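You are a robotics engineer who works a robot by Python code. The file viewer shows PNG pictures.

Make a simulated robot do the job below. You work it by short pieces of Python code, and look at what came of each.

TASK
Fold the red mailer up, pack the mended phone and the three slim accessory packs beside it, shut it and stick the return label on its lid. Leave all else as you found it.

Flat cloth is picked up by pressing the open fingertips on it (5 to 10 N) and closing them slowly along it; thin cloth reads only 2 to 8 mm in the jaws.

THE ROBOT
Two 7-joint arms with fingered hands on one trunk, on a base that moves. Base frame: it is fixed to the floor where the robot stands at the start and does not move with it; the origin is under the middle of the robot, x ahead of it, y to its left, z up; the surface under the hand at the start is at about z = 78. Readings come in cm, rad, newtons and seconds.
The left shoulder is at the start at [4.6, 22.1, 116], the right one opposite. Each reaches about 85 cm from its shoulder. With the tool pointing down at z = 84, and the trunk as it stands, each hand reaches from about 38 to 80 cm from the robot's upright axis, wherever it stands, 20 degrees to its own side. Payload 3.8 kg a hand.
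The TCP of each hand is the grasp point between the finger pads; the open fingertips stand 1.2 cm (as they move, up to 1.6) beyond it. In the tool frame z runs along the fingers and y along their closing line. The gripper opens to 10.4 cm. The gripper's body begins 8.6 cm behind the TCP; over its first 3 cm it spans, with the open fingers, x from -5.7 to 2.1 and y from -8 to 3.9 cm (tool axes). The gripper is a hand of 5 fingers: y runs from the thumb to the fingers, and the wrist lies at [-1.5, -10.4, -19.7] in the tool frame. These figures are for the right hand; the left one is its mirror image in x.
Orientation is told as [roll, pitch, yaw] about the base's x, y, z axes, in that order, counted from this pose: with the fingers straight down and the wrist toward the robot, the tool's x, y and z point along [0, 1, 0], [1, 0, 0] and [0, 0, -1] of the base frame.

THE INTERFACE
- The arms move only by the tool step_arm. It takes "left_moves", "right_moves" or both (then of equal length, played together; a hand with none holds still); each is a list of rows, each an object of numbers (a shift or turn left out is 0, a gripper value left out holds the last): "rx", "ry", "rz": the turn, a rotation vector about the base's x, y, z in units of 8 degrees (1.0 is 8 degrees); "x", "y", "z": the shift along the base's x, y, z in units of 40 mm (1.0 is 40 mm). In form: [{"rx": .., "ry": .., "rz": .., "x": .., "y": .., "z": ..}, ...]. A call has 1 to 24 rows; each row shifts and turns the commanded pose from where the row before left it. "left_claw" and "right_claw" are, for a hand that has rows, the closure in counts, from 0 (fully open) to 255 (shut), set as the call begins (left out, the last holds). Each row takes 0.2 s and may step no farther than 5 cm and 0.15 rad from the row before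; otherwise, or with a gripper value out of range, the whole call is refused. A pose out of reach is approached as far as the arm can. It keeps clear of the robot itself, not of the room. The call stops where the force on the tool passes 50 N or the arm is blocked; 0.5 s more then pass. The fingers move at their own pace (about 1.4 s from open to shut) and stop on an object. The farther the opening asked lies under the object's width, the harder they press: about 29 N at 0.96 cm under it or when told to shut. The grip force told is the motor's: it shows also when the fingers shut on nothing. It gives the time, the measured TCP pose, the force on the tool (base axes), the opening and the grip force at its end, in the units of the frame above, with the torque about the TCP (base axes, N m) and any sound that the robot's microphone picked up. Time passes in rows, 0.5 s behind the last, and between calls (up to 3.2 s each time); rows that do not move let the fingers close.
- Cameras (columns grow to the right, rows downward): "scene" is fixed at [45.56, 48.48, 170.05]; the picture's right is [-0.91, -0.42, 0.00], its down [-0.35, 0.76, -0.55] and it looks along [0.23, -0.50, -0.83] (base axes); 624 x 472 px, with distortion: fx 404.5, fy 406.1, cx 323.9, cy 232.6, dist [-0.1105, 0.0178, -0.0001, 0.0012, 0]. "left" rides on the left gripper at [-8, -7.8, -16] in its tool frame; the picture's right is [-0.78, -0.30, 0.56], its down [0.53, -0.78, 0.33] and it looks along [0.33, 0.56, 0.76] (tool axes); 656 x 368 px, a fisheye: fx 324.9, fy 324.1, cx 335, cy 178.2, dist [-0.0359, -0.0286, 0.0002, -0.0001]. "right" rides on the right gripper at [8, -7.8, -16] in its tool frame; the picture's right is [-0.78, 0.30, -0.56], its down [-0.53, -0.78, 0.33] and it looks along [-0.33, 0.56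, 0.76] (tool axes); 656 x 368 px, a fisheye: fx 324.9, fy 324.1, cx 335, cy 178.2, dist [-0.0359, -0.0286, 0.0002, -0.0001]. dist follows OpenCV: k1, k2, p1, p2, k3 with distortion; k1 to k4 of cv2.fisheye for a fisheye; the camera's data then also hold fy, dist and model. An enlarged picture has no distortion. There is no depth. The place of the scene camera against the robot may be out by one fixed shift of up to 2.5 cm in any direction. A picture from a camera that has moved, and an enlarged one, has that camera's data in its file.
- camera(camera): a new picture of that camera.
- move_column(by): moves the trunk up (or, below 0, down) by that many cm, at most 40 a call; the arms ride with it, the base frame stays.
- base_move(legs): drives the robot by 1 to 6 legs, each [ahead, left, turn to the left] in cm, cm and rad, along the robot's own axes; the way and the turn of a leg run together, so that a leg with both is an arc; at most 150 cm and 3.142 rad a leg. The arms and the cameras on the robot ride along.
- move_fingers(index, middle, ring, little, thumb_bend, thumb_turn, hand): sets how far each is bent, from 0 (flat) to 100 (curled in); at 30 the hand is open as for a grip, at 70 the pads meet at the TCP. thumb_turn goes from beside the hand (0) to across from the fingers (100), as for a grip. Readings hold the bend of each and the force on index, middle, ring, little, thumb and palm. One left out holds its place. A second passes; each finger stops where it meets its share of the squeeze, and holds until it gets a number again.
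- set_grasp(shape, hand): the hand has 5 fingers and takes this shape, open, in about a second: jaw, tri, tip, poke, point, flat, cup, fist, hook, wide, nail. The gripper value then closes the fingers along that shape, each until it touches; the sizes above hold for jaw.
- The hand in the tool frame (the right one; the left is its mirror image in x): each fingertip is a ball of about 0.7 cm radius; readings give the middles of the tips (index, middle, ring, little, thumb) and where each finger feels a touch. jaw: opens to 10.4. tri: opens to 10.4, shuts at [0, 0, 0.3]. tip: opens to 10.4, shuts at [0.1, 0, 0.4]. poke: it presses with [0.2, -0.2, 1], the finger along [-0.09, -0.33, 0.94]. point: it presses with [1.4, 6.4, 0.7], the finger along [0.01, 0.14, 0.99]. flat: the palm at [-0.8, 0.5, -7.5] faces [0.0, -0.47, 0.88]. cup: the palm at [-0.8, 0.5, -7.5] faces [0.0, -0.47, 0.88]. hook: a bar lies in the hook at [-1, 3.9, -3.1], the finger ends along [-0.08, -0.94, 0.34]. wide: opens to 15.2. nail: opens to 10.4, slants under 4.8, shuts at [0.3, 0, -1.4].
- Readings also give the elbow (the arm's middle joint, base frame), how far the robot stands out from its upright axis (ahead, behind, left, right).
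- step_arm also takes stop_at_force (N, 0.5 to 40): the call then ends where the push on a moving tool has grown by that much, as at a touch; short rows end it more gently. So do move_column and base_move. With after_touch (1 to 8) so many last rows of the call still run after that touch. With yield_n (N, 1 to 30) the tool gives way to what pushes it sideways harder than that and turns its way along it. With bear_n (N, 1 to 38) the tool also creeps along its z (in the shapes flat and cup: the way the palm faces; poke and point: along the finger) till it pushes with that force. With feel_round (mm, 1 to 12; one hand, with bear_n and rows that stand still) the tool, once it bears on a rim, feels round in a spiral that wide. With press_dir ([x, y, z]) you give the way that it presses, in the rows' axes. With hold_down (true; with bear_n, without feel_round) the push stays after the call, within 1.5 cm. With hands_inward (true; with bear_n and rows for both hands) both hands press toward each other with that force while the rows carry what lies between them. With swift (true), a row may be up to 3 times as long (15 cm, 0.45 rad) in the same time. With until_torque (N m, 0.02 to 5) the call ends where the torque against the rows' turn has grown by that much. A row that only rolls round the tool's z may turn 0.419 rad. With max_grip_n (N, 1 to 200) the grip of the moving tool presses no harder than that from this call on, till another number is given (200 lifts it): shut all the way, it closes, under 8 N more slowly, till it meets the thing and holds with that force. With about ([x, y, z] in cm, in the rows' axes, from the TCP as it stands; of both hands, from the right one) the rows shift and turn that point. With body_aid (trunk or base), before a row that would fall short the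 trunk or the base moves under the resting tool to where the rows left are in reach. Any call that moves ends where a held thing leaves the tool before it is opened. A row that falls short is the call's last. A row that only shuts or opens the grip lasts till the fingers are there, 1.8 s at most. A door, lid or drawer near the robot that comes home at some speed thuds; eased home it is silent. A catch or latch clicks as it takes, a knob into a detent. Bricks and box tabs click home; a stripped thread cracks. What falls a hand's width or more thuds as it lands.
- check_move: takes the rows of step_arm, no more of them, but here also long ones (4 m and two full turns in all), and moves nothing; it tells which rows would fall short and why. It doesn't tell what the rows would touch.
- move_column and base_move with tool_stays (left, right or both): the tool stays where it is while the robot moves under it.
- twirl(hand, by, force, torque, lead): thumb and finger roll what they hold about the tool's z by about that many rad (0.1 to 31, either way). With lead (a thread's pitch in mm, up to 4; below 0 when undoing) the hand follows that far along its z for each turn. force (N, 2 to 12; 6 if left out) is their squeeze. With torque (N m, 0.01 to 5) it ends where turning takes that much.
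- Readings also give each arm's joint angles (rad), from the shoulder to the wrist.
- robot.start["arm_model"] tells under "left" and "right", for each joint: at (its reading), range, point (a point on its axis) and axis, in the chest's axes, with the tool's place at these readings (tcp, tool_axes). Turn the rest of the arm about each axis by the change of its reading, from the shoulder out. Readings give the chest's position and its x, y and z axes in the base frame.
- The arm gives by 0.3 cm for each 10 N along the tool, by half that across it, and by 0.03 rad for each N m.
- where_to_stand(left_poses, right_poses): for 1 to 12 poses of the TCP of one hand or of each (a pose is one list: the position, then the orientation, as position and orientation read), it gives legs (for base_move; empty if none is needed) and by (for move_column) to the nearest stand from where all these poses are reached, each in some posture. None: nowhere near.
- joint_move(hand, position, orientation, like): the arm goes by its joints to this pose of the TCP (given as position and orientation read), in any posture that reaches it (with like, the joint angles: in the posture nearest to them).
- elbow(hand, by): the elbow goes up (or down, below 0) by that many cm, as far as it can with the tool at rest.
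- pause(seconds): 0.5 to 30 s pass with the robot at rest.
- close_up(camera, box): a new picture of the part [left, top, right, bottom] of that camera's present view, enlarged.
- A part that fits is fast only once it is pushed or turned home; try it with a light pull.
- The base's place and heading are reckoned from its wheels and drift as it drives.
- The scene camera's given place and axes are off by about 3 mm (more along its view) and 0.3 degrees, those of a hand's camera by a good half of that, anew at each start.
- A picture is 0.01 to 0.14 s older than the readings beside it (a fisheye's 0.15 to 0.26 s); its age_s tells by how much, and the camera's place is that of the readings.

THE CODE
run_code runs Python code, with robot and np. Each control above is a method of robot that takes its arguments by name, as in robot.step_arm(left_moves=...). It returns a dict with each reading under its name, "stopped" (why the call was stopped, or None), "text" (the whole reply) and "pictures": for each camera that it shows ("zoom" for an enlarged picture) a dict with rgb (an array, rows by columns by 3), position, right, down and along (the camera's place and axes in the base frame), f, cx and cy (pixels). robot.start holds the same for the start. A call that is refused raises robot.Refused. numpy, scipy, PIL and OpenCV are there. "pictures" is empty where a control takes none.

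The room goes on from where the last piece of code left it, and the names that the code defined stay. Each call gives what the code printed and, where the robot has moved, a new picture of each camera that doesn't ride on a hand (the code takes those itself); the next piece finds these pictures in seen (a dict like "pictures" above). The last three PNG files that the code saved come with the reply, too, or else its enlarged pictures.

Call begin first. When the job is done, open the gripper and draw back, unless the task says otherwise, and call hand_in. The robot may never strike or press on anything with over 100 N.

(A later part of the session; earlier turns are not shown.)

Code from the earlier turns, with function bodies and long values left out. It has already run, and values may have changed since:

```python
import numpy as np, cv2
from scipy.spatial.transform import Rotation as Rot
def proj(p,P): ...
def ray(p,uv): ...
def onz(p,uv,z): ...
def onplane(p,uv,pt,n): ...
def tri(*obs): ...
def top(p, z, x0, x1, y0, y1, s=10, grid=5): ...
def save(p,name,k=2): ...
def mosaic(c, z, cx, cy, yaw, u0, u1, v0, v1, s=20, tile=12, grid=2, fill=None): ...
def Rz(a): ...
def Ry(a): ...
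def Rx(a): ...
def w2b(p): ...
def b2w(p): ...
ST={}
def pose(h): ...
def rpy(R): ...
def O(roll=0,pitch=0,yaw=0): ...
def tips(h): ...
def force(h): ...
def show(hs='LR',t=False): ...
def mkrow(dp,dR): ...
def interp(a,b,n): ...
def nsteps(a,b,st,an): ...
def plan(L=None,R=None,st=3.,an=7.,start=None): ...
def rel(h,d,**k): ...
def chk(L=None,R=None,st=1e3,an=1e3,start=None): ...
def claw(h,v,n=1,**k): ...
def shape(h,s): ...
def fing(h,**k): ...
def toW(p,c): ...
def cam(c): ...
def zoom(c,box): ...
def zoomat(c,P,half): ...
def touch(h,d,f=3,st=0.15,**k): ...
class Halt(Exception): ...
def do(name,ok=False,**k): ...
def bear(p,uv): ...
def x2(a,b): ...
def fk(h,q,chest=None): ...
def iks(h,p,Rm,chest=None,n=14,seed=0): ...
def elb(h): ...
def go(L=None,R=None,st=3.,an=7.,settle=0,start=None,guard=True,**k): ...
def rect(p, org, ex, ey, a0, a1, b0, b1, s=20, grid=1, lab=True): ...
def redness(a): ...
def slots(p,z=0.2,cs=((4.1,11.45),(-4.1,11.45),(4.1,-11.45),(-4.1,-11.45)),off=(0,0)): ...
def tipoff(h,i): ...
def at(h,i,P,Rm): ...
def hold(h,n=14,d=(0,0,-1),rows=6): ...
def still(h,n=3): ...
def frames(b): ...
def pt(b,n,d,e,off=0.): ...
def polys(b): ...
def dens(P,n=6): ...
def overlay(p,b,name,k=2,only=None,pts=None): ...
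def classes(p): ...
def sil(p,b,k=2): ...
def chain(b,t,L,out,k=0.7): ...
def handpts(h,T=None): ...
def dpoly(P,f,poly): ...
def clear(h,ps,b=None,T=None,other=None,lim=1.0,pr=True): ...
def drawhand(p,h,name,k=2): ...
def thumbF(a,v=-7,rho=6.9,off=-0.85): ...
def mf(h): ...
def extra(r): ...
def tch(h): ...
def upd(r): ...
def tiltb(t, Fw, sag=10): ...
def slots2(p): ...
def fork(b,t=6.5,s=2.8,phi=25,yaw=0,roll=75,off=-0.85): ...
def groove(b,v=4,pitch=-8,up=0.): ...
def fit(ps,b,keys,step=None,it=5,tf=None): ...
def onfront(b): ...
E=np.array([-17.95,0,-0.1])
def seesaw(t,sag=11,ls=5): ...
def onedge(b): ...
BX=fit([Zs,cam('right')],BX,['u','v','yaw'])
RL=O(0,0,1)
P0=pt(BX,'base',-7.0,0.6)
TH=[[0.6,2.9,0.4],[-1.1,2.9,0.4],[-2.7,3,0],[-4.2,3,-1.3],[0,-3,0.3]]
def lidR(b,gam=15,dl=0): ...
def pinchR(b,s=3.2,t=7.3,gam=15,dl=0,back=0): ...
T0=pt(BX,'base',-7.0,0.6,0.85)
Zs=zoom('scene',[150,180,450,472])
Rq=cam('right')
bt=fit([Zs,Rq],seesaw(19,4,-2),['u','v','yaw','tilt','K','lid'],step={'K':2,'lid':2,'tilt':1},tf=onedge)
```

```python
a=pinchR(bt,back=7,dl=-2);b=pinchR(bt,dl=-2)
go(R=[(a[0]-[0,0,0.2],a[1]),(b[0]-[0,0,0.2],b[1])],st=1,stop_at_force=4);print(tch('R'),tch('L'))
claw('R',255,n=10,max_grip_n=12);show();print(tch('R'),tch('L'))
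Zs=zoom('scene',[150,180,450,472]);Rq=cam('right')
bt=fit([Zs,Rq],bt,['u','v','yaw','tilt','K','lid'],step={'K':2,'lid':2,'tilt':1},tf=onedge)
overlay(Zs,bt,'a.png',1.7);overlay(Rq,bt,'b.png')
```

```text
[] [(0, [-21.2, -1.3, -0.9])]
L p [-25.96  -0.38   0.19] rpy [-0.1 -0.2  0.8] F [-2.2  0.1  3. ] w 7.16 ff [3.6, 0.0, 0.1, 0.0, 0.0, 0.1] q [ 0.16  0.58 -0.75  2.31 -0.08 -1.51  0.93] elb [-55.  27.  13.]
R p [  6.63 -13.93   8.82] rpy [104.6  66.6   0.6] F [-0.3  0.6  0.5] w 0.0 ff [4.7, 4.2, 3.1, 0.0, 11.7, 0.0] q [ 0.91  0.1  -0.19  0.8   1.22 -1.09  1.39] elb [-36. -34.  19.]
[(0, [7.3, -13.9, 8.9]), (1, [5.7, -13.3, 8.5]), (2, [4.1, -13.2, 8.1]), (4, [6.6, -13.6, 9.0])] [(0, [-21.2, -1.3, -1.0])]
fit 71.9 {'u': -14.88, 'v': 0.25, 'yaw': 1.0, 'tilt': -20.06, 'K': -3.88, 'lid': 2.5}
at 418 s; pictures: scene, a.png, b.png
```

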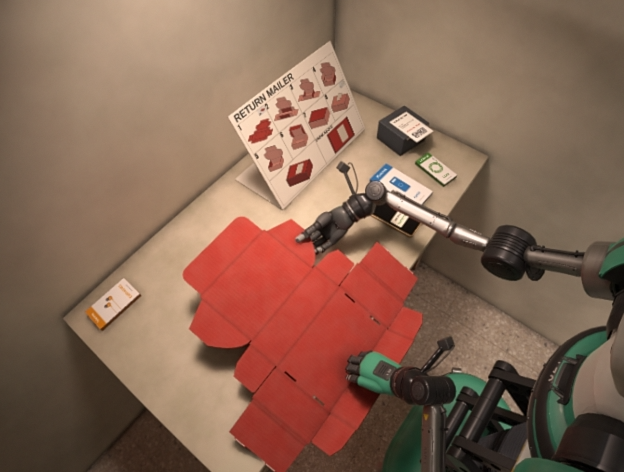

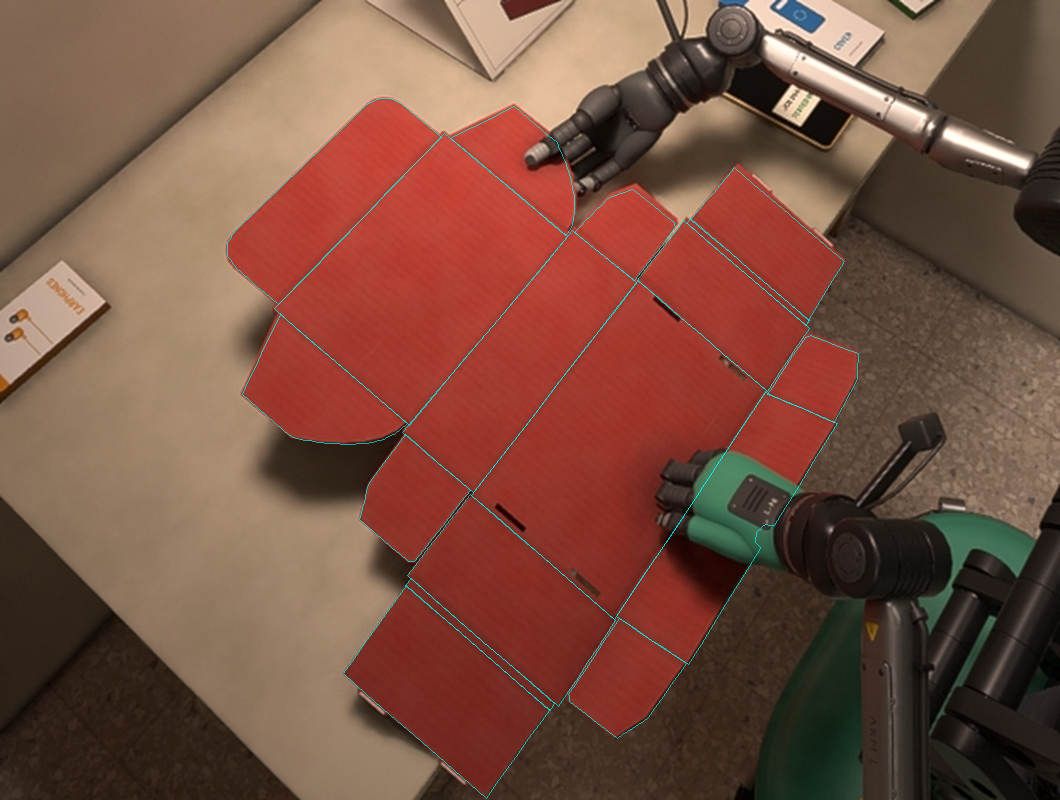

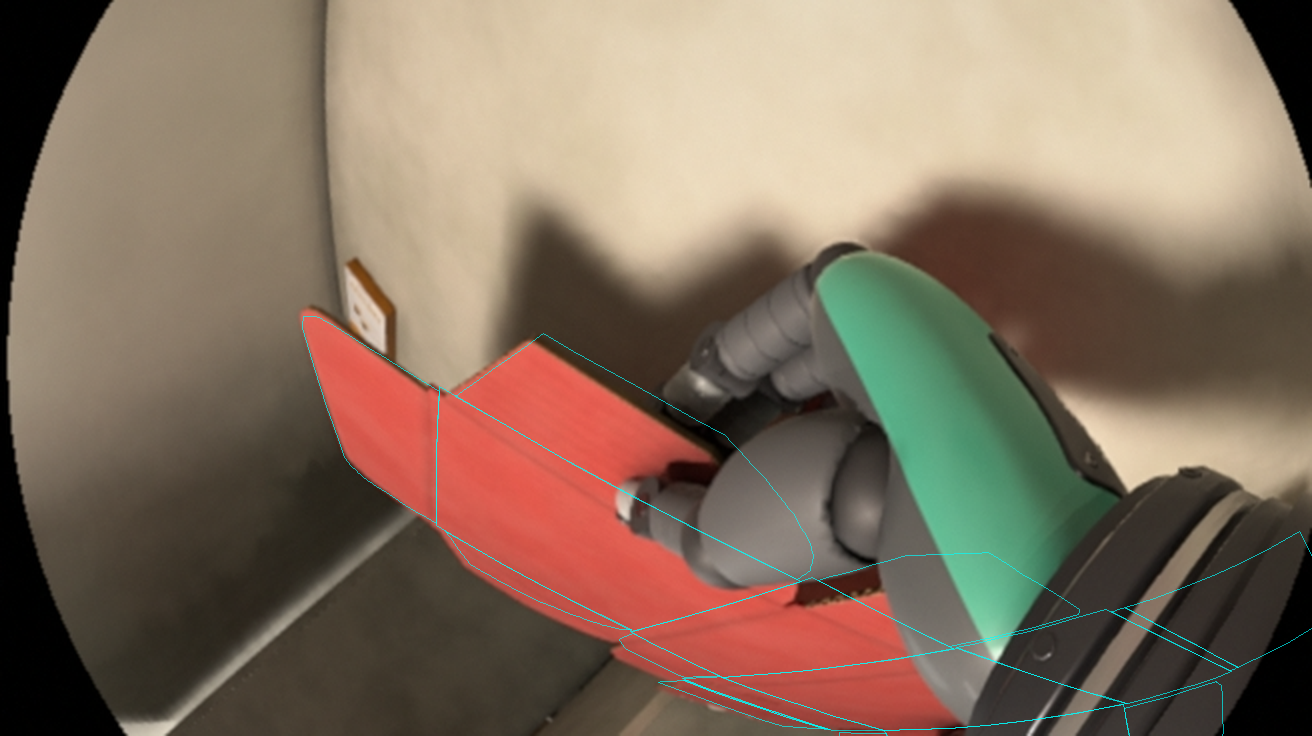

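```python
go(L=[(pose('L')[0]+[0,0,3],None),(pose('L')[0]+[1,0,11],None),([-16,5,13],O(0,0,-10))],st=1.5);show();print(tch('R'))
shape('L','poke')
do('base_move',legs=[[9,0,0]],stop_at_force=8);show();print(tch('R'))
Zs=zoom('scene',[150,170,450,472]);Rq=cam('right')
bt=fit([Zs,Rq],dict(bt,u=-5.9,tilt=-13,K=3,lid=2),['u','v','yaw','tilt','K','lid'],step={'K':2,'lid':2,'tilt':1},tf=onfront)
overlay(Zs,bt,'a.png',1.7);overlay(cam('left'),bt,'b.png')
```

```text
L p [-16.16   5.04  12.73] rpy [ 0.1  0.9 -9.9] F [-0.6  0.1  0.8] w 7.1 ff [0.1, 0.1, 0.0, 0.0, 0.0, 0.1] q [ 0.49  0.54 -0.4   2.22  0.44 -1.67  0.5 ] elb [-46.  27.  15.]
R p [  6.7  -14.02   8.71] rpy [104.7  66.6   0.6] F [ 0.3 -0.5 -0.3] w 0.0 ff [5.1, 3.9, 3.6, 0.0, 11.9, 0.0] q [ 0.91  0.1  -0.19  0.8   1.22 -1.09  1.39] elb [-36. -34.  19.]
[(0, [7.4, -13.8, 8.8]), (1, [5.8, -13.4, 8.5]), (2, [4.1, -13.3, 8.0]), (4, [6.6, -13.6, 8.9])]
L p [-7.16  5.09 12.79] rpy [ 0.1  0.6 -9.7] F [ 0.2 -0.3  0.5] w 0.01 ff [0.0, 0.0, 0.0, 0.0, 0.0, 0.0] q [ 0.49  0.54 -0.4   2.22  0.44 -1.67  0.5 ] elb [-38.  27.  15.]
R p [ 15.56 -13.93   8.81] rpy [104.6  66.7   0.7] F [-0.6 -0.2 -0.1] w 0.0 ff [6.0, 4.1, 2.6, 0.1, 12.1, 0.0] q [ 0.91  0.1  -0.19  0.79  1.22 -1.09  1.39] elb [-27. -34.  19.]
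[(0, [16.4, -13.7, 8.8]), (1, [14.7, -13.3, 8.6]), (2, [13.0, -13.4, 8.3]), (4, [15.5, -13.7, 9.0])]
fit 129.3 {'u': -7.4, 'v': -1.75, 'yaw': 6.0, 'tilt': -13.81, 'K': -0.25, 'lid': 1.0}
at 428 s; pictures: scene, a.png, b.png
```

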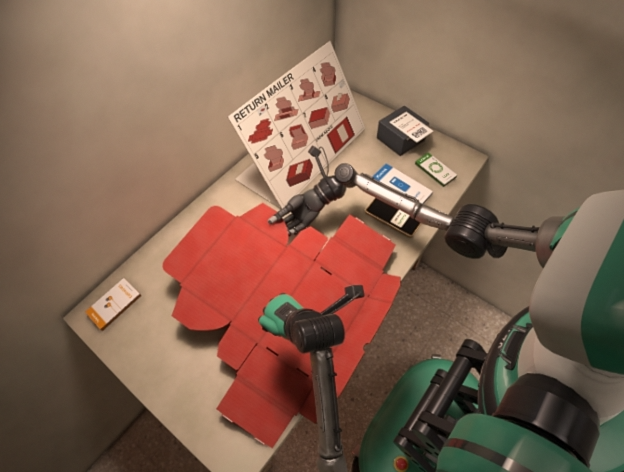

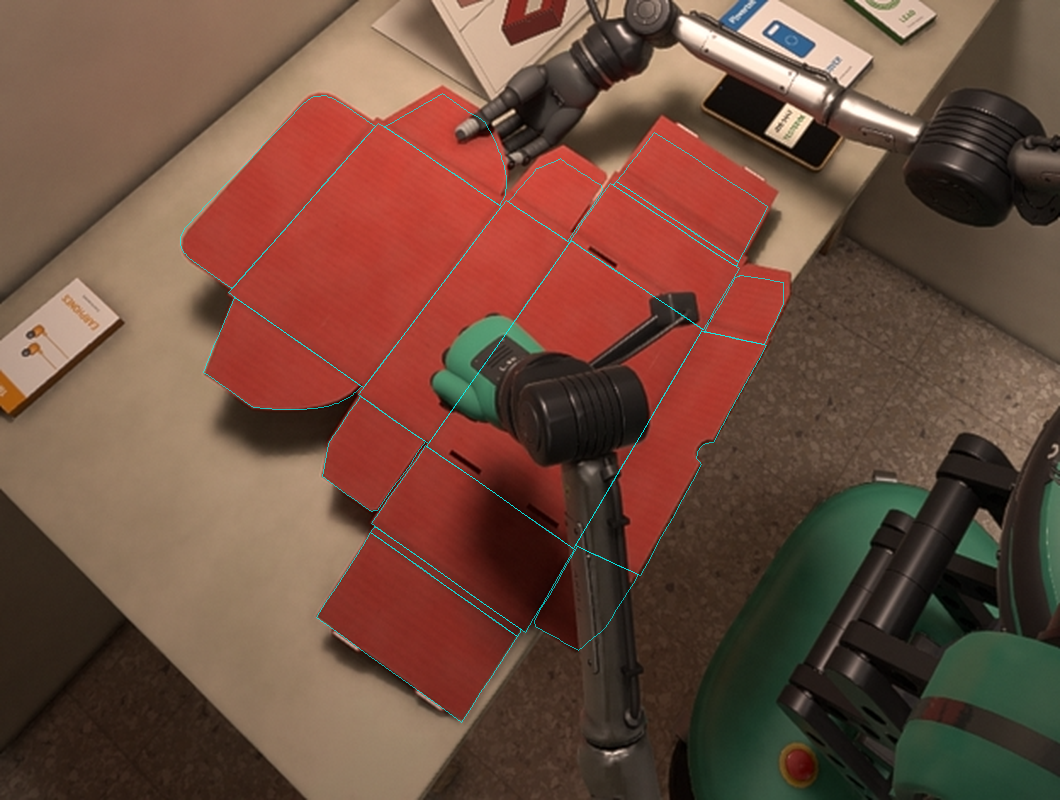

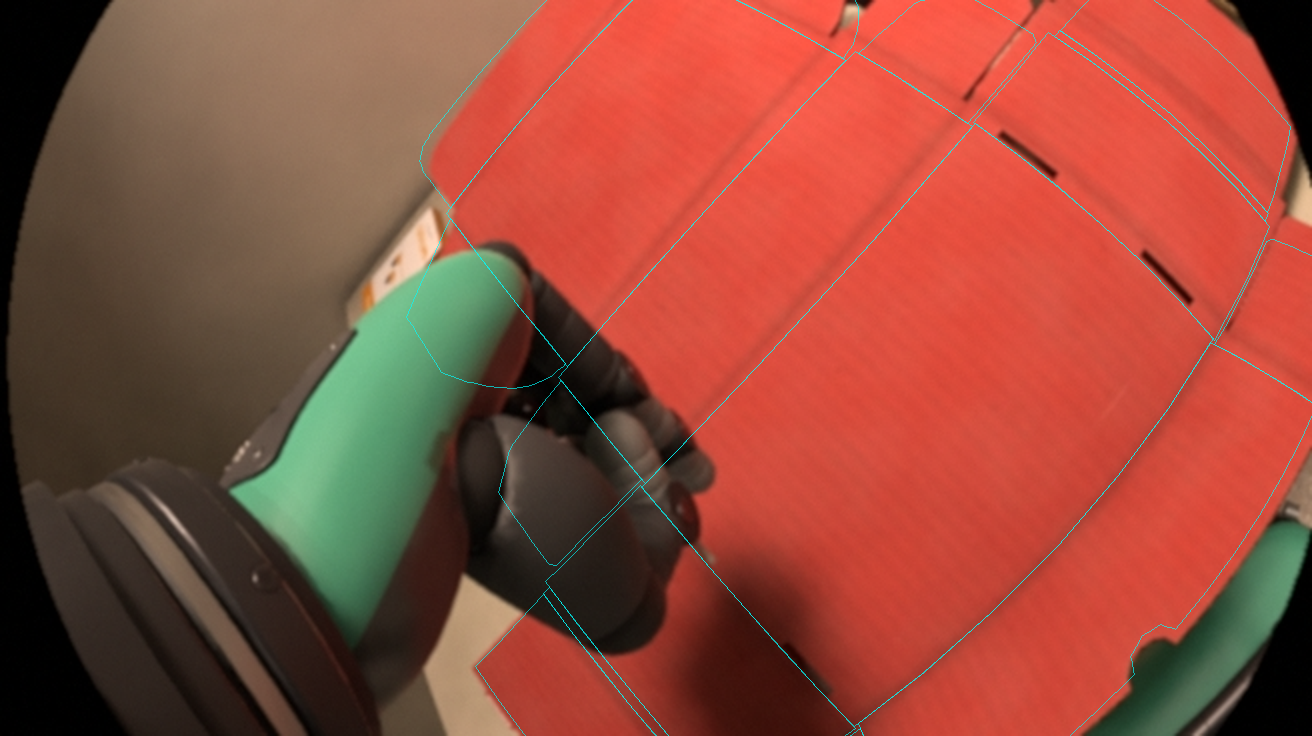

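```python
RL=O(0,-22,-15)
go(L=at('L',0,[-7.0,2.5,6],RL))
go(L=at('L',0,[-7.0,2.5,1.3],RL),R=(pose('R')[0]+[-1.0,0,0],None),st=0.4,stop_at_force=10,settle=2);print(mf('L'),mf('R'),tch('L'))
touch('L',[0,0,-0.8],3,0.1);hold('L',20,rows=8);show()
Zs=zoom('scene',[150,170,450,472]);Rq=cam('right');Lq=cam('left')
BX.update(u=-7,v=-1.7,yaw=5,K=25,lid=12,fR=5,F=47)
BX=fit([Zs,Lq],BX,['u','v','yaw','K','lid','tuck'],step={'K':3,'lid':3,'tuck':4})
overlay(Zs,BX,'a.png',1.7);overlay(Lq,BX,'b.png');overlay(Rq,BX,'c.png')
```

```text
off L [-0.09 -0.06  0.56] 0.9 deg
[ 1.11 -0.21 10.32] [-0.21 -0.37  0.22] [(0, [-6.6, 2.0, 1.4])]
[step_arm] stopped in row 8 (left hand): touch
  off L [-0.02 -0.06  0.83] 0.4 deg
L p [-7.22  2.76  1.22] rpy [ -0.1 -23.2 -15. ] F [-0.5  0.5 18.1] w 0.01 ff [18.2, 0.0, 0.0, 0.0, 0.1, 0.0] q [-0.02  0.58 -0.44  2.16 -0.04 -0.78  0.57] elb [-50.  28.  13.]
R p [ 14.51 -13.77   8.63] rpy [103.4  65.3  -0.1] F [-2.7  1.2 -2.4] w 0.0 ff [0.7, 5.3, 5.5, 6.6, 12.6, 0.0] q [ 0.85  0.11 -0.19  0.89  1.21 -1.08  1.4 ] elb [-28. -35.  18.]
fit 97.6 {'u': -6.94, 'v': -1.07, 'yaw': 5.25, 'K': 25.0, 'lid': 7.88, 'tuck': -1.25}
at 439 s; pictures: scene, a.png, b.png, c.png
```

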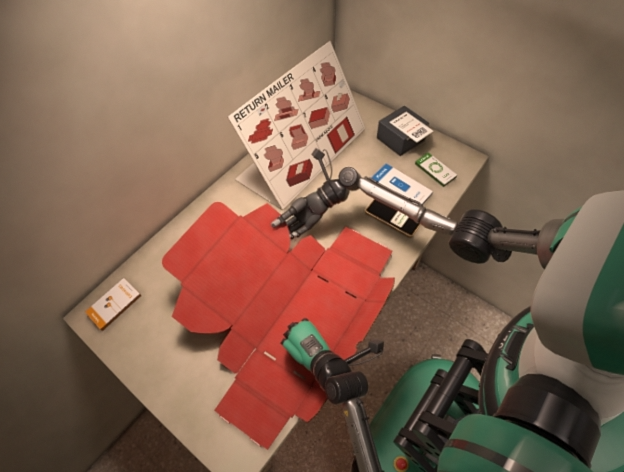

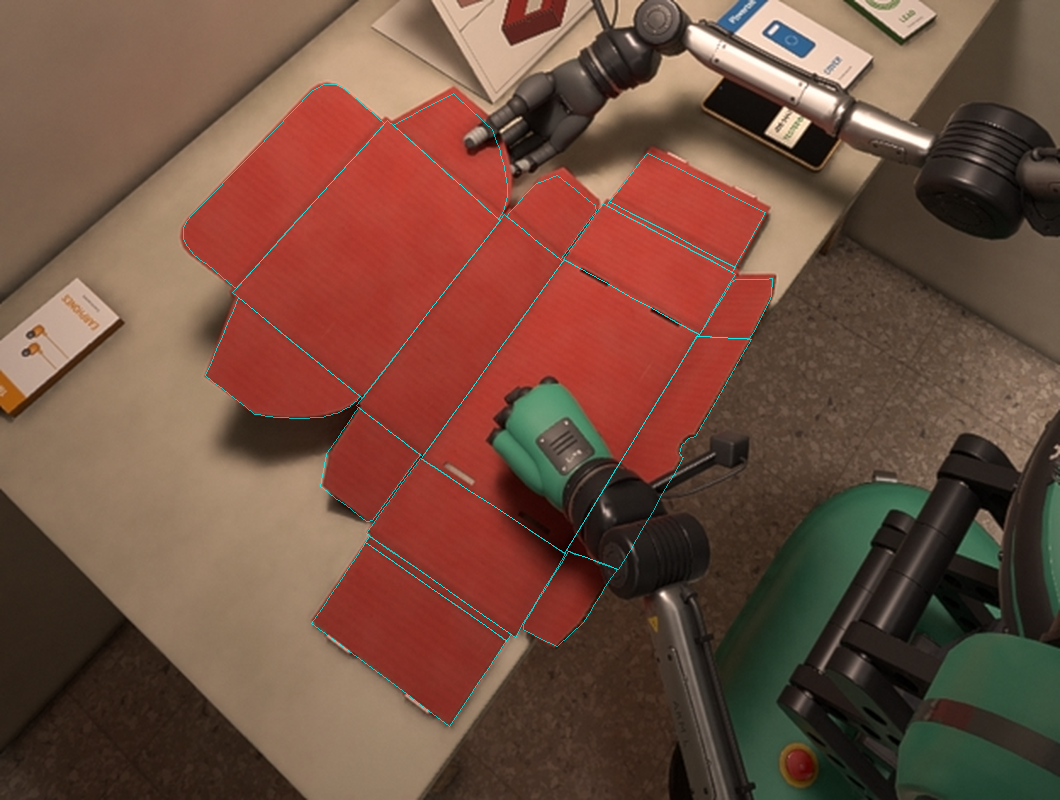

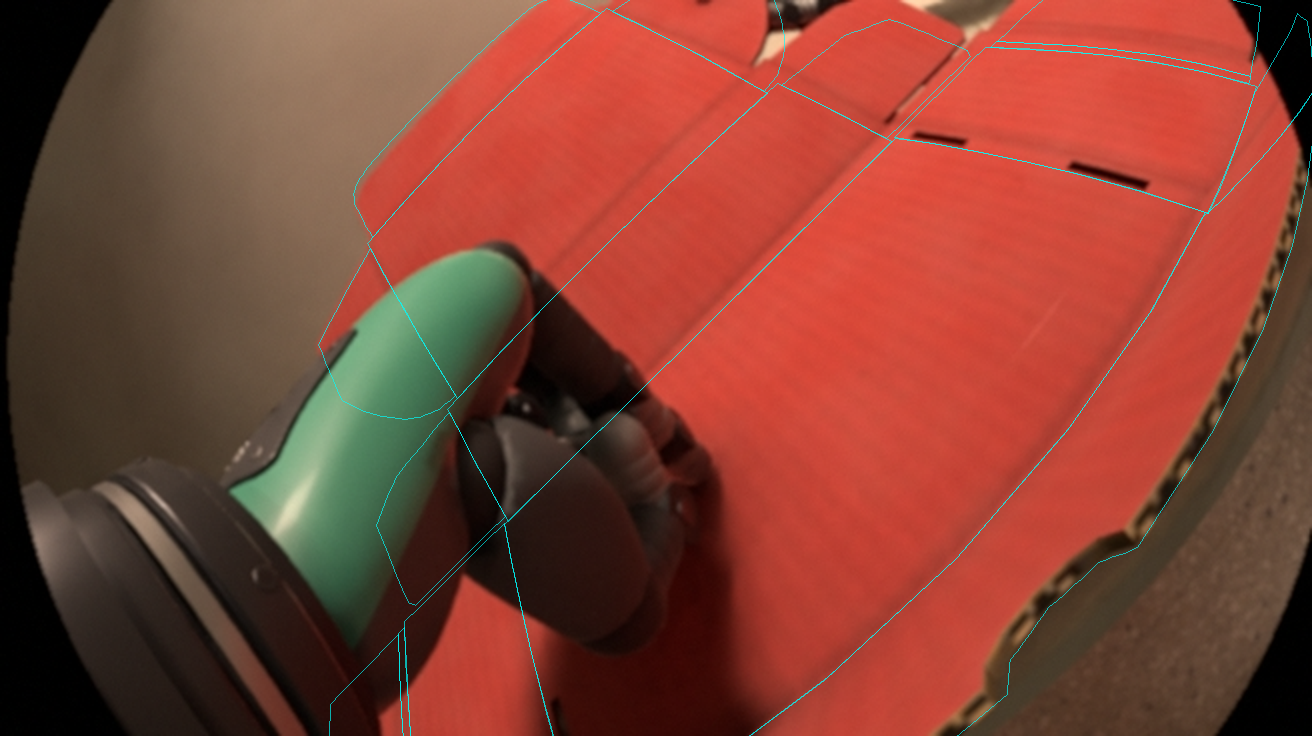

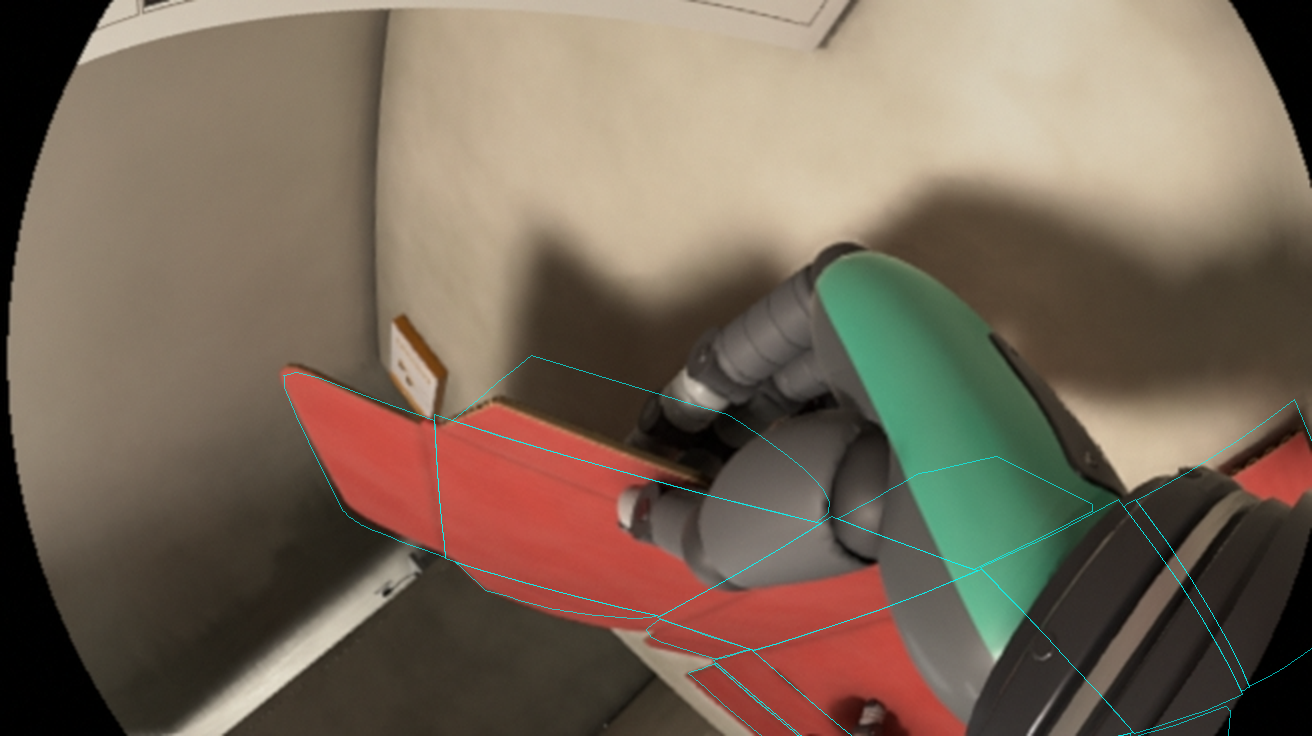

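```python
claw('R',130,n=3);still('R',3);print(tch('R'),mf('R'),ST['right_gripper_width'])
Zs=zoom('scene',[150,170,450,472]);Lq=cam('left')
BX=fit([Zs,Lq],dict(BX,K=20),['u','v','yaw','K','lid','tuck'],step={'K':3,'lid':3,'tuck':4})
def forkR(K,lid=17,fl=14,s=3.0,t=6.5,gam=5,dl=10,b=None):
    b=dict(b or BX,K=K,lid=lid,fR=fl);return at('R',1,pt(b,'fR',s,t,-0.85),lidR(b,gam,dl))
seq=[(25,12,0),(35,10,5),(50,5,12),(65,0,20),(80,-3,26),(92,-6,30),(102,-8,34)]
for K,g,dl in seq+[(122,-12,40)]:
    print(K,end='');b=dict(BX,K=K,lid=17,fR=14);clear('R',forkR(K,gam=g,dl=dl),b,other=pose('L'),lim=0.5)
    if K>90: clear('L',pose('L'),b)
print(chk(R=[forkR(K,gam=g,dl=dl) for K,g,dl in seq+[(122,-12,40)]])[:300])
```

```text
[(0, [16.4, -13.5, 6.5]), (1, [14.9, -13.2, 5.8])] [ 0.56  0.15 -1.25] 5.11
fit 75.8 {'u': -6.94, 'v': -1.07, 'yaw': 5.62, 'K': 20.56, 'lid': 6.94, 'tuck': -4.25}
25    R [ 12.6 -14.   10.7] fR/ring3:-0.03 fR/idx3:-0 fR/mid3:0.02 fR/lit3:0.45
35    R [ 10.8 -14.1  12.6] fR/ring3:-0.15 fR/mid3:0.02 fR/idx3:0.12 fR/lit3:0.2
50    R [  7.7 -14.3  14.7] fR/ring3:-0.31 fR/lit3:-0.1 fR/mid3:0.02 fR/idx3:0.29
65    R [  4.1 -14.6  16. ] fR/ring3:-0.47 fR/lit3:-0.41 fR/mid3:0.02 fR/idx3:0.48
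80    R [  0.1 -14.9  16.2] fR/lit3:-0.63 fR/ring3:-0.59 fR/mid3:0.02
92    R [ -3.1 -15.2  15.7] fR/lit3:-0.69 fR/ring3:-0.64 fR/mid3:0.02
    L [-7.1  2.7  1. ] base/idx3:-0.19 table/idx3:0.11
102    R [ -5.6 -15.4  14.8] fR/lit3:-0.71 fR/ring3:-0.7 fR/mid3:0.02
    L [-7.1  2.7  1. ] base/idx3:-0.19 table/idx3:0.11
122    R [-10.1 -15.8  11.6] fR/ring3:-0.76 fR/lit3:-0.65 fR/mid3:0.02
    L [-7.1  2.7  1. ] lid/palm:-1.38 lid/mid1:-0.84 lid/lit1:-0.83 lid/ring1:-0.82 lid/idx1:-0.53 base/idx3:-0.19 table/idx3:0.11 lid/lit2:0.49 fL/palm:0.96
every row is in reach | right fingertips at the last pose, as now bent (base frame): [[60.3, 4.7, 90.6], [60.7, 4.3, 89.0], [60.8, 3.6, 87.5], [61.0, 2.1, 86.3], [54.0, 5.3, 89.0]]
at 443 s; pictures: scene, 432_zoom.png
```

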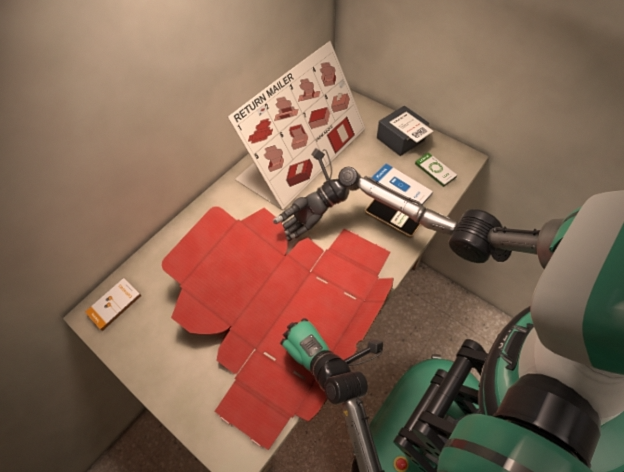

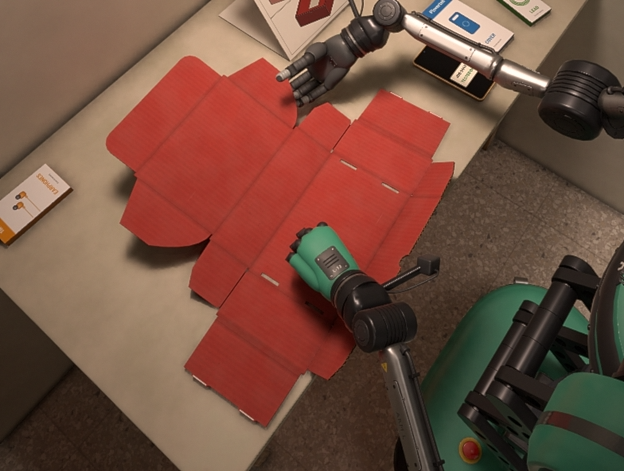

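```python
for K,g,dl in seq:
    go(R=forkR(K,gam=g,dl=dl,lid=min(15,8+K/6),fl=10),st=0.8,an=4,settle=3,stop_at_force=8);print(K,mf('R'),ST['right_finger forces'],mf('L'))
    if ST['stopped'] or max(ST['right_finger forces'])<0.2: break
Zs=zoom('scene',[150,170,450,472]);Lq=cam('left');Rq=cam('right')
BX=fit([Zs,Lq],dict(BX,K=K,lid=17,fR=14,tuck=0),['u','v','yaw','K','lid','tuck','fR'],step={'K':3,'lid':3,'tuck':4})
overlay(Zs,BX,'a.png',1.7);overlay(Lq,BX,'b.png');overlay(Rq,BX,'c.png')
```

```text
25 [ 0.9  -0.36 -1.72] [1.2, 0.6, 0.0, 0.0, 0.0, 0.1] [ 4.74  2.03 19.96]
35 [ 0.81 -0.6  -1.82] [0.8, 1.1, 0.2, 0.1, 0.0, 0.1] [ 5.01  1.25 20.02]
50 [ 1.62 -0.14 -2.11] [0.0, 1.0, 1.2, 0.0, 0.0, 0.0] [ 3.7   0.86 19.99]
65 [ 1.93  0.11 -1.31] [0.1, 0.1, 2.1, 0.0, 0.0, 0.0] [ 3.09  0.73 19.97]
80 [ 1.87  0.02 -0.77] [0.1, 0.1, 1.4, 0.6, 0.1, 0.0] [ 2.68  1.31 19.44]
92 [ 1.49 -1.23 -0.14] [0.0, 0.0, 1.0, 1.1, 0.1, 0.1] [ 2.42  0.94 19.63]
102 [ 1.86 -0.42 -0.1 ] [0.0, 0.1, 0.7, 0.9, 0.1, 0.1] [ 2.24  1.09 19.44]
fit 56.0 {'u': -7.06, 'v': -1.07, 'yaw': 5.12, 'K': 108.0, 'lid': 9.69, 'tuck': -10.5, 'fR': 69.0}
at 459 s; pictures: scene, a.png, b.png, c.png
```

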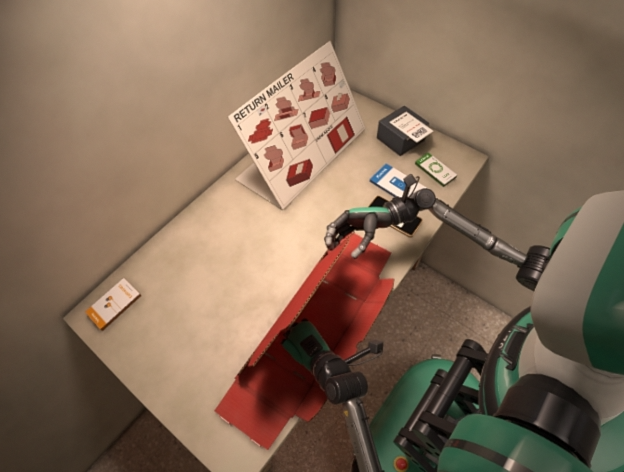

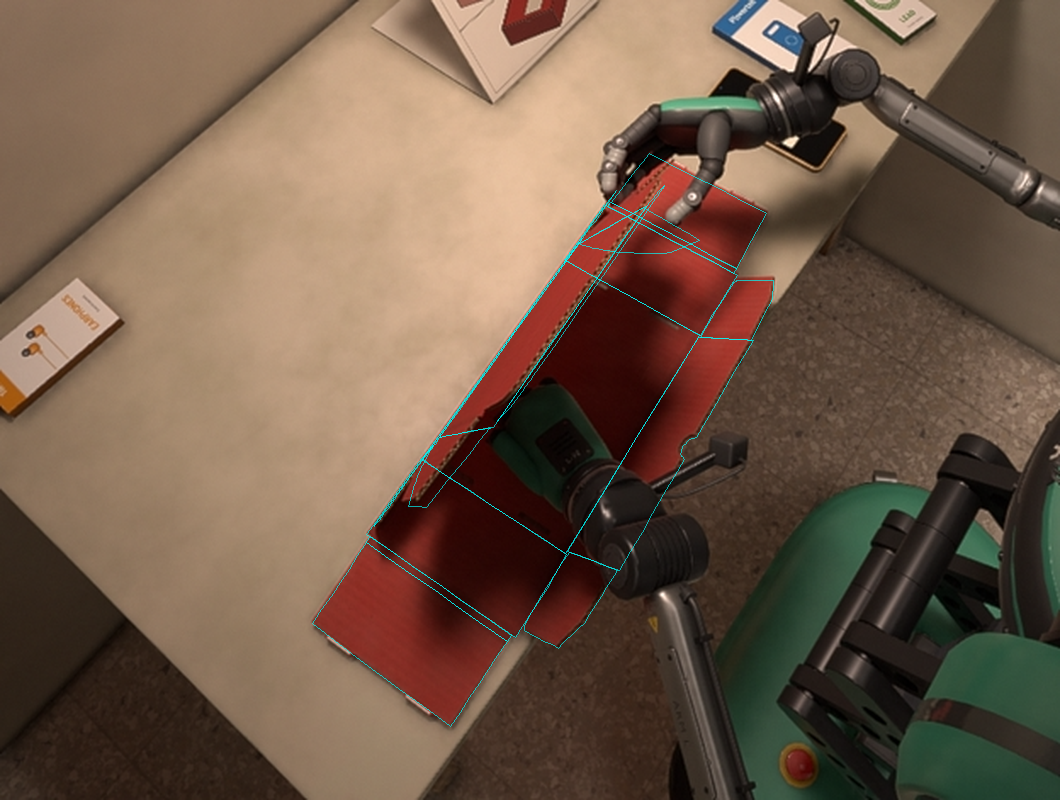

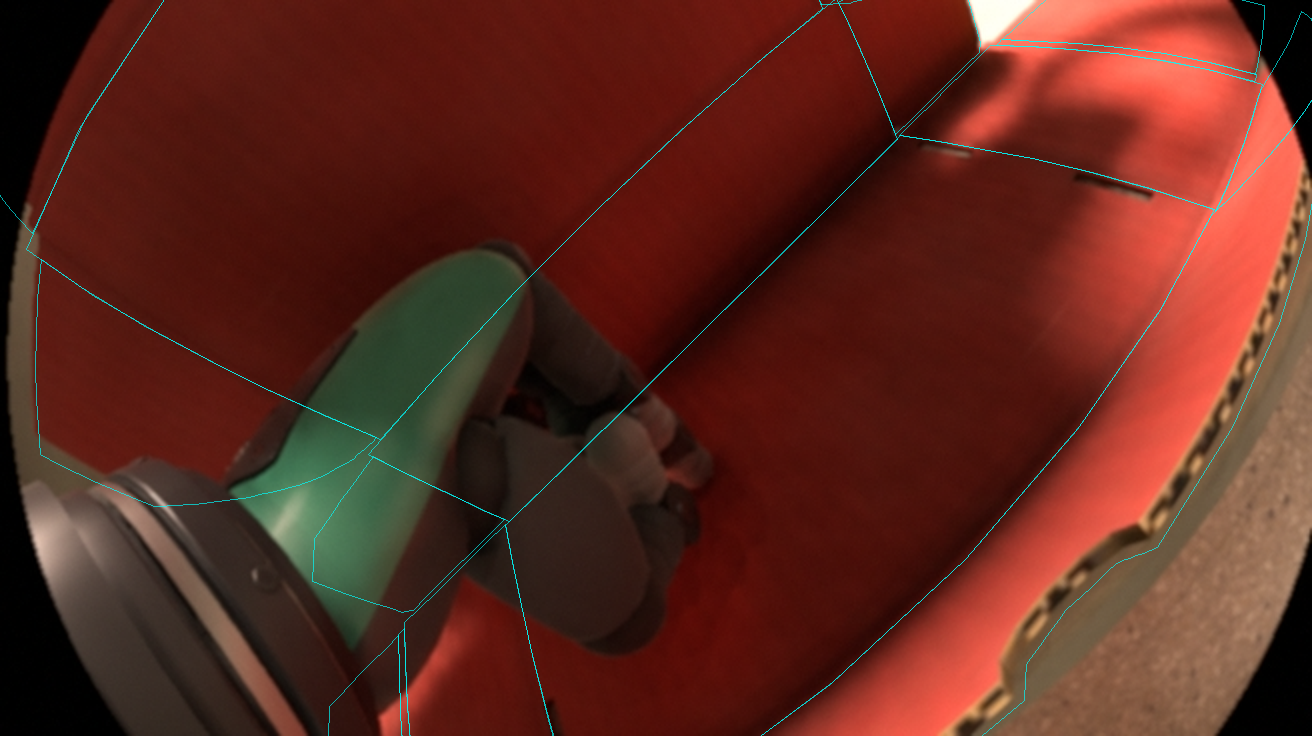

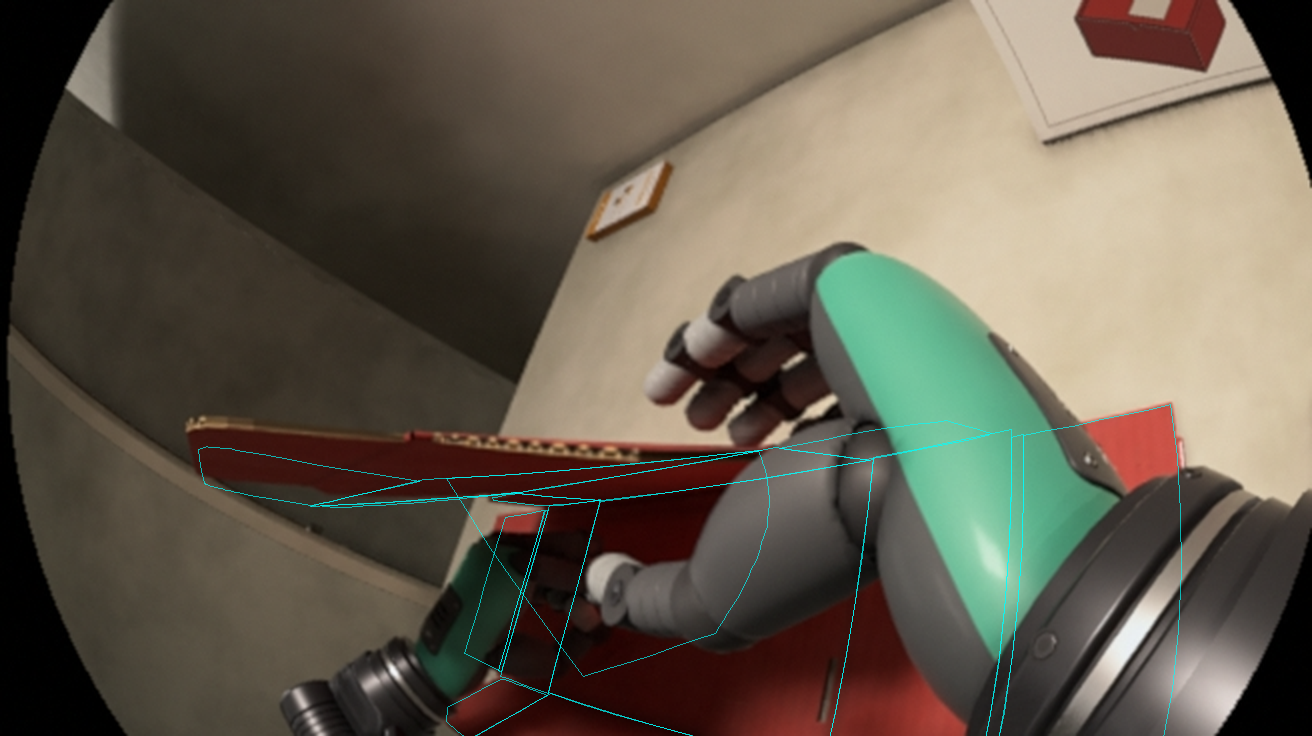

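```python
for K,g,dl in [(92,-6,30),(80,-3,26),(68,0,20),(58,0,20)]:
    go(R=forkR(K,gam=g,dl=dl,lid=10,fl=5),st=0.8,an=4,settle=3,stop_at_force=8);print(K,mf('R'),ST['right_finger forces'],tch('R'))
    if max(ST['right_finger forces'])<0.15: break
Zs=zoom('scene',[150,170,450,472]);Lq=cam('left');Rq=cam('right')
BX=fit([Zs,Rq],dict(BX,K=75,lid=2,fR=0,tuck=0),['K','lid','tuck'],step={'K':3,'lid':3,'tuck':4})
overlay(Zs,BX,'a.png',1.7);overlay(Rq,BX,'c.png')
```

```text
92 [ 0.78 -0.16 -0.36] [0.1, 0.0, 0.0, 0.7, 0.1, 0.0] [(3, [-0.0, -16.4, 11.4])]
80 [1.   0.11 0.1 ] [0.0, 0.0, 0.1, 0.8, 0.1, 0.0] [(3, [2.1, -15.9, 11.3])]
68 [ 0.46  0.16 -0.05] [0.0, 0.0, 0.1, 0.1, 0.1, 0.1] []
fit 69.6 {'K': 75.0, 'lid': 1.62, 'tuck': -2.5}
at 465 s; pictures: scene, a.png, c.png
```

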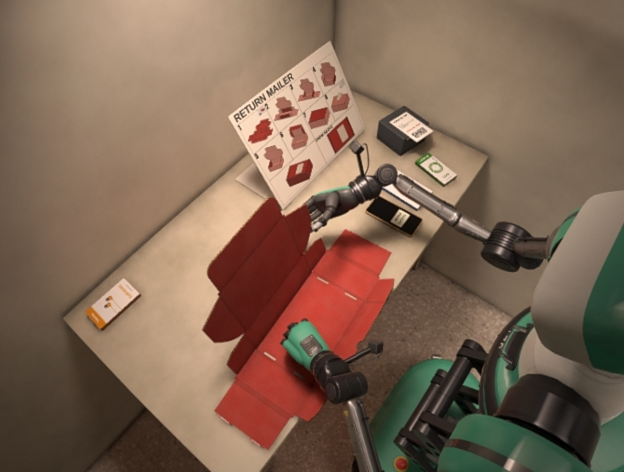

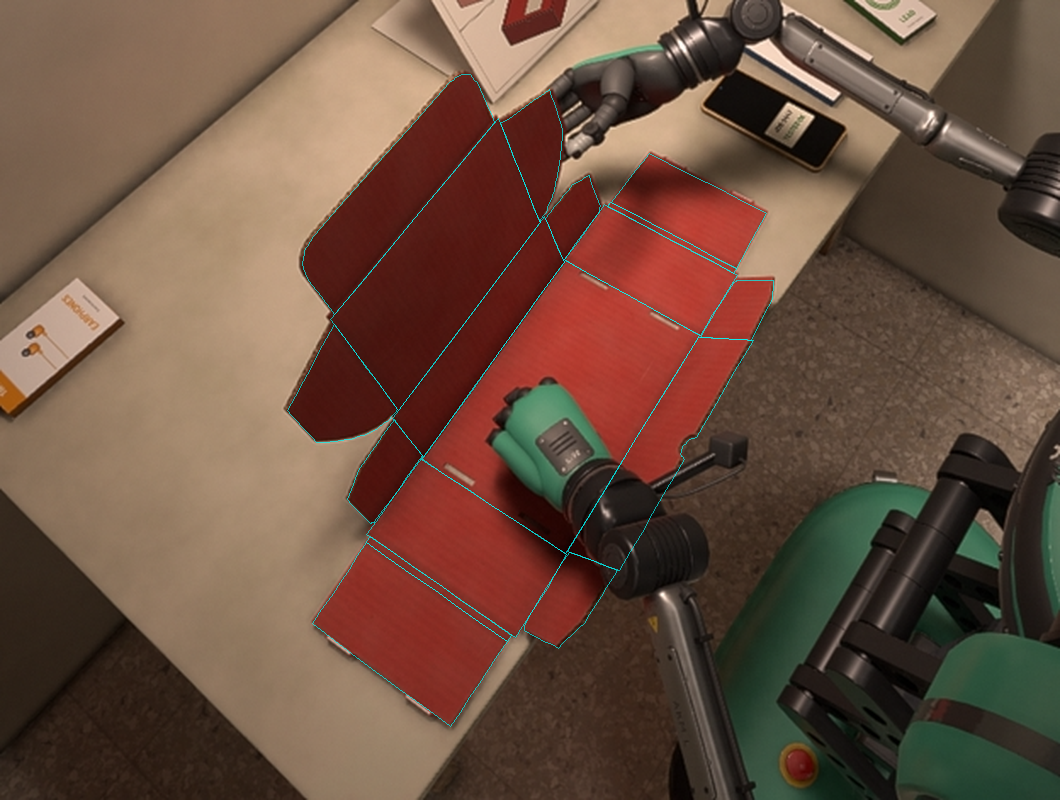

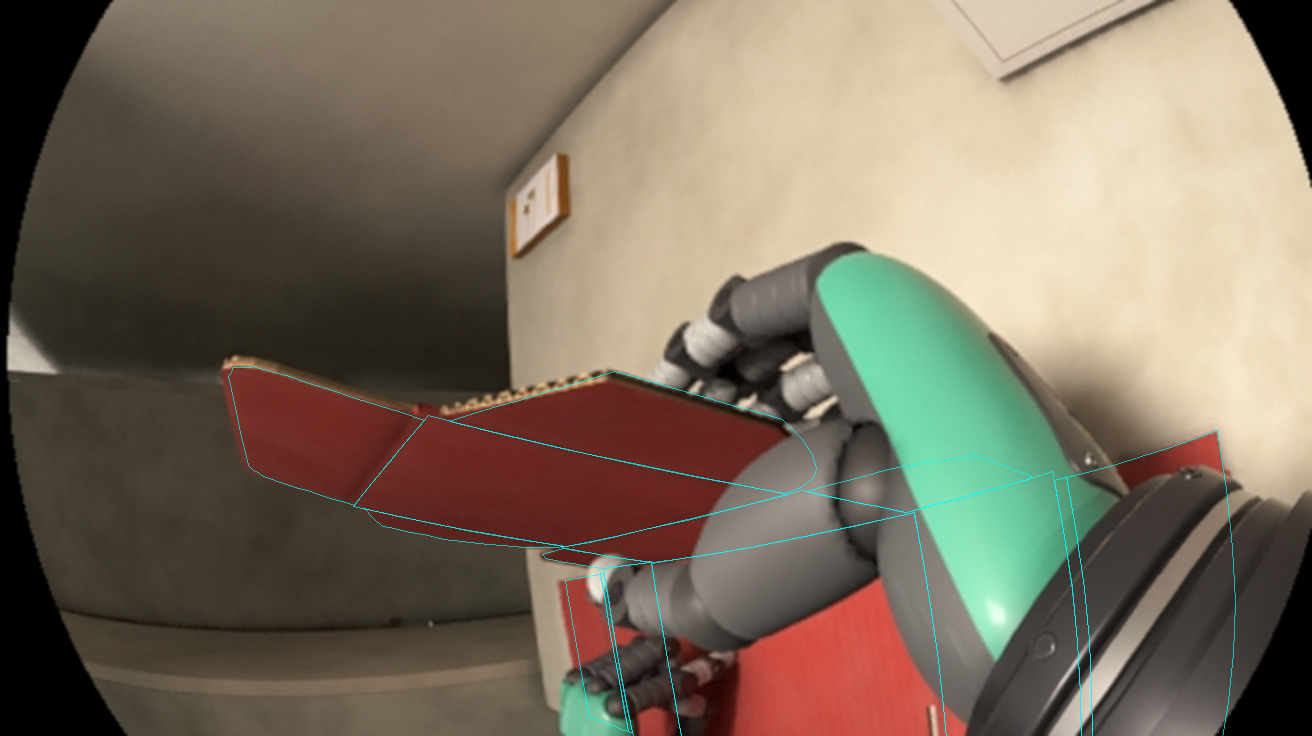

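```python
BX['F']=52
rel('L',[0,0,2.5]);
do('base_move',legs=[[-4,0,0]],tool_stays='both');show()
RL=O(0,-22,-10)
for ub in (-3,-4,-5):
    PL=at('L',0,pt(BX,'base',ub,2,0.85),RL);print(ub,end='');clear('L',PL,dict(BX,K=124,lid=9),lim=2)
PL=at('L',0,pt(BX,'base',-3.5,2,0.85),RL)
for K,g,dl in [(110,-10,36),(122,-12,42)]:
    clear('R',forkR(K,gam=g,dl=dl,lid=9,fl=8),dict(BX,K=K,lid=9,fR=8),other=PL,lim=1.5)
go(L=(PL[0]+[0,0,1.2],RL),st=1,stop_at_force=4);touch('L',[0,0,-1.6],3,0.12);hold('L',18,rows=8);show();print(tch('L'))
overlay(cam('left'),BX,'a.png')
```

```text
off L [-0.24  0.02 -1.15] 1.4 deg
L p [-7.54  2.67  2.36] rpy [  0.1 -22.  -15.1] F [-1.1  0.1  0. ] w 0.01 ff [0.1, 0.1, 0.1, 0.0, 0.0, 0.0] q [ 0.14  0.56 -0.46  2.08  0.06 -0.84  0.51] elb [-50.  27.  13.]
R p [  4.61 -14.5   16.21] rpy [90.2 31.9  4.9] F [ 0.6 -0.4 -0.4] w 5.02 ff [0.1, 0.0, 0.1, 0.1, 0.0, 0.0] q [ 0.7   0.26 -0.22  1.28  1.4  -1.09  0.93] elb [-36. -38.  15.]
-3    L [-10.2   1.    1.3] base/idx3:0.02 table/idx3:0.32 F/th1:0.43 lid/palm:0.51 F/th2:0.88 lid/ring1:1.01 lid/mid1:1.14 lid/lit1:1.18 lid/idx1:1.64
-4    L [-11.2   0.9   1.3] F/th1:-0.36 base/idx3:0.02 F/th2:0.09 table/idx3:0.32 lid/palm:1.24 base/idx2:1.73 lid/ring1:1.74 F/th3:1.75 lid/mid1:1.88
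-5    L [-12.2   0.8   1.3] F/th1:-1.15 F/th2:-0.7 base/idx3:0.02 table/idx3:0.32 F/th3:0.96 base/idx2:1.73 lid/palm:1.97
    R [ -6.5 -15.4  14.7] fR/ring3:-0.82 fR/lit3:-0.52 fR/mid3:0.02 fR/ring2:0.37 fR/lit2:0.55 fR/idx3:0.86 fR/th1:1.3 fR/mid2:1.39
    R [ -9.3 -15.6  13. ] fR/ring3:-0.72 fR/lit3:-0.34 fR/mid3:0.02 fR/ring2:0.25 fR/lit2:0.5 fR/th1:0.72 fR/th2:0.94 fR/idx3:0.99 fR/mid2:1.34
[step_arm] stopped in row 14 (left hand): touch
L p [-10.54   1.17   1.16] rpy [ -0.1 -22.8 -10.2] F [-2.1  1.1 16.5] w 0.01 ff [16.8, 0.1, 0.0, 0.0, 0.0, 0.1] q [ 0.    0.46 -0.47  2.14 -0.18 -0.87  0.61] elb [-54.  24.  11.]
R p [  4.55 -14.67  16.29] rpy [90.2 31.9  4.8] F [ 0.3  0.5 -0.5] w 5.02 ff [0.0, 0.0, 0.0, 0.1, 0.0, 0.1] q [ 0.7   0.26 -0.22  1.29  1.4  -1.09  0.93] elb [-36. -38.  15.]
[(0, [-9.8, 0.6, 0.3])]
at 474 s; pictures: scene, a.png
```

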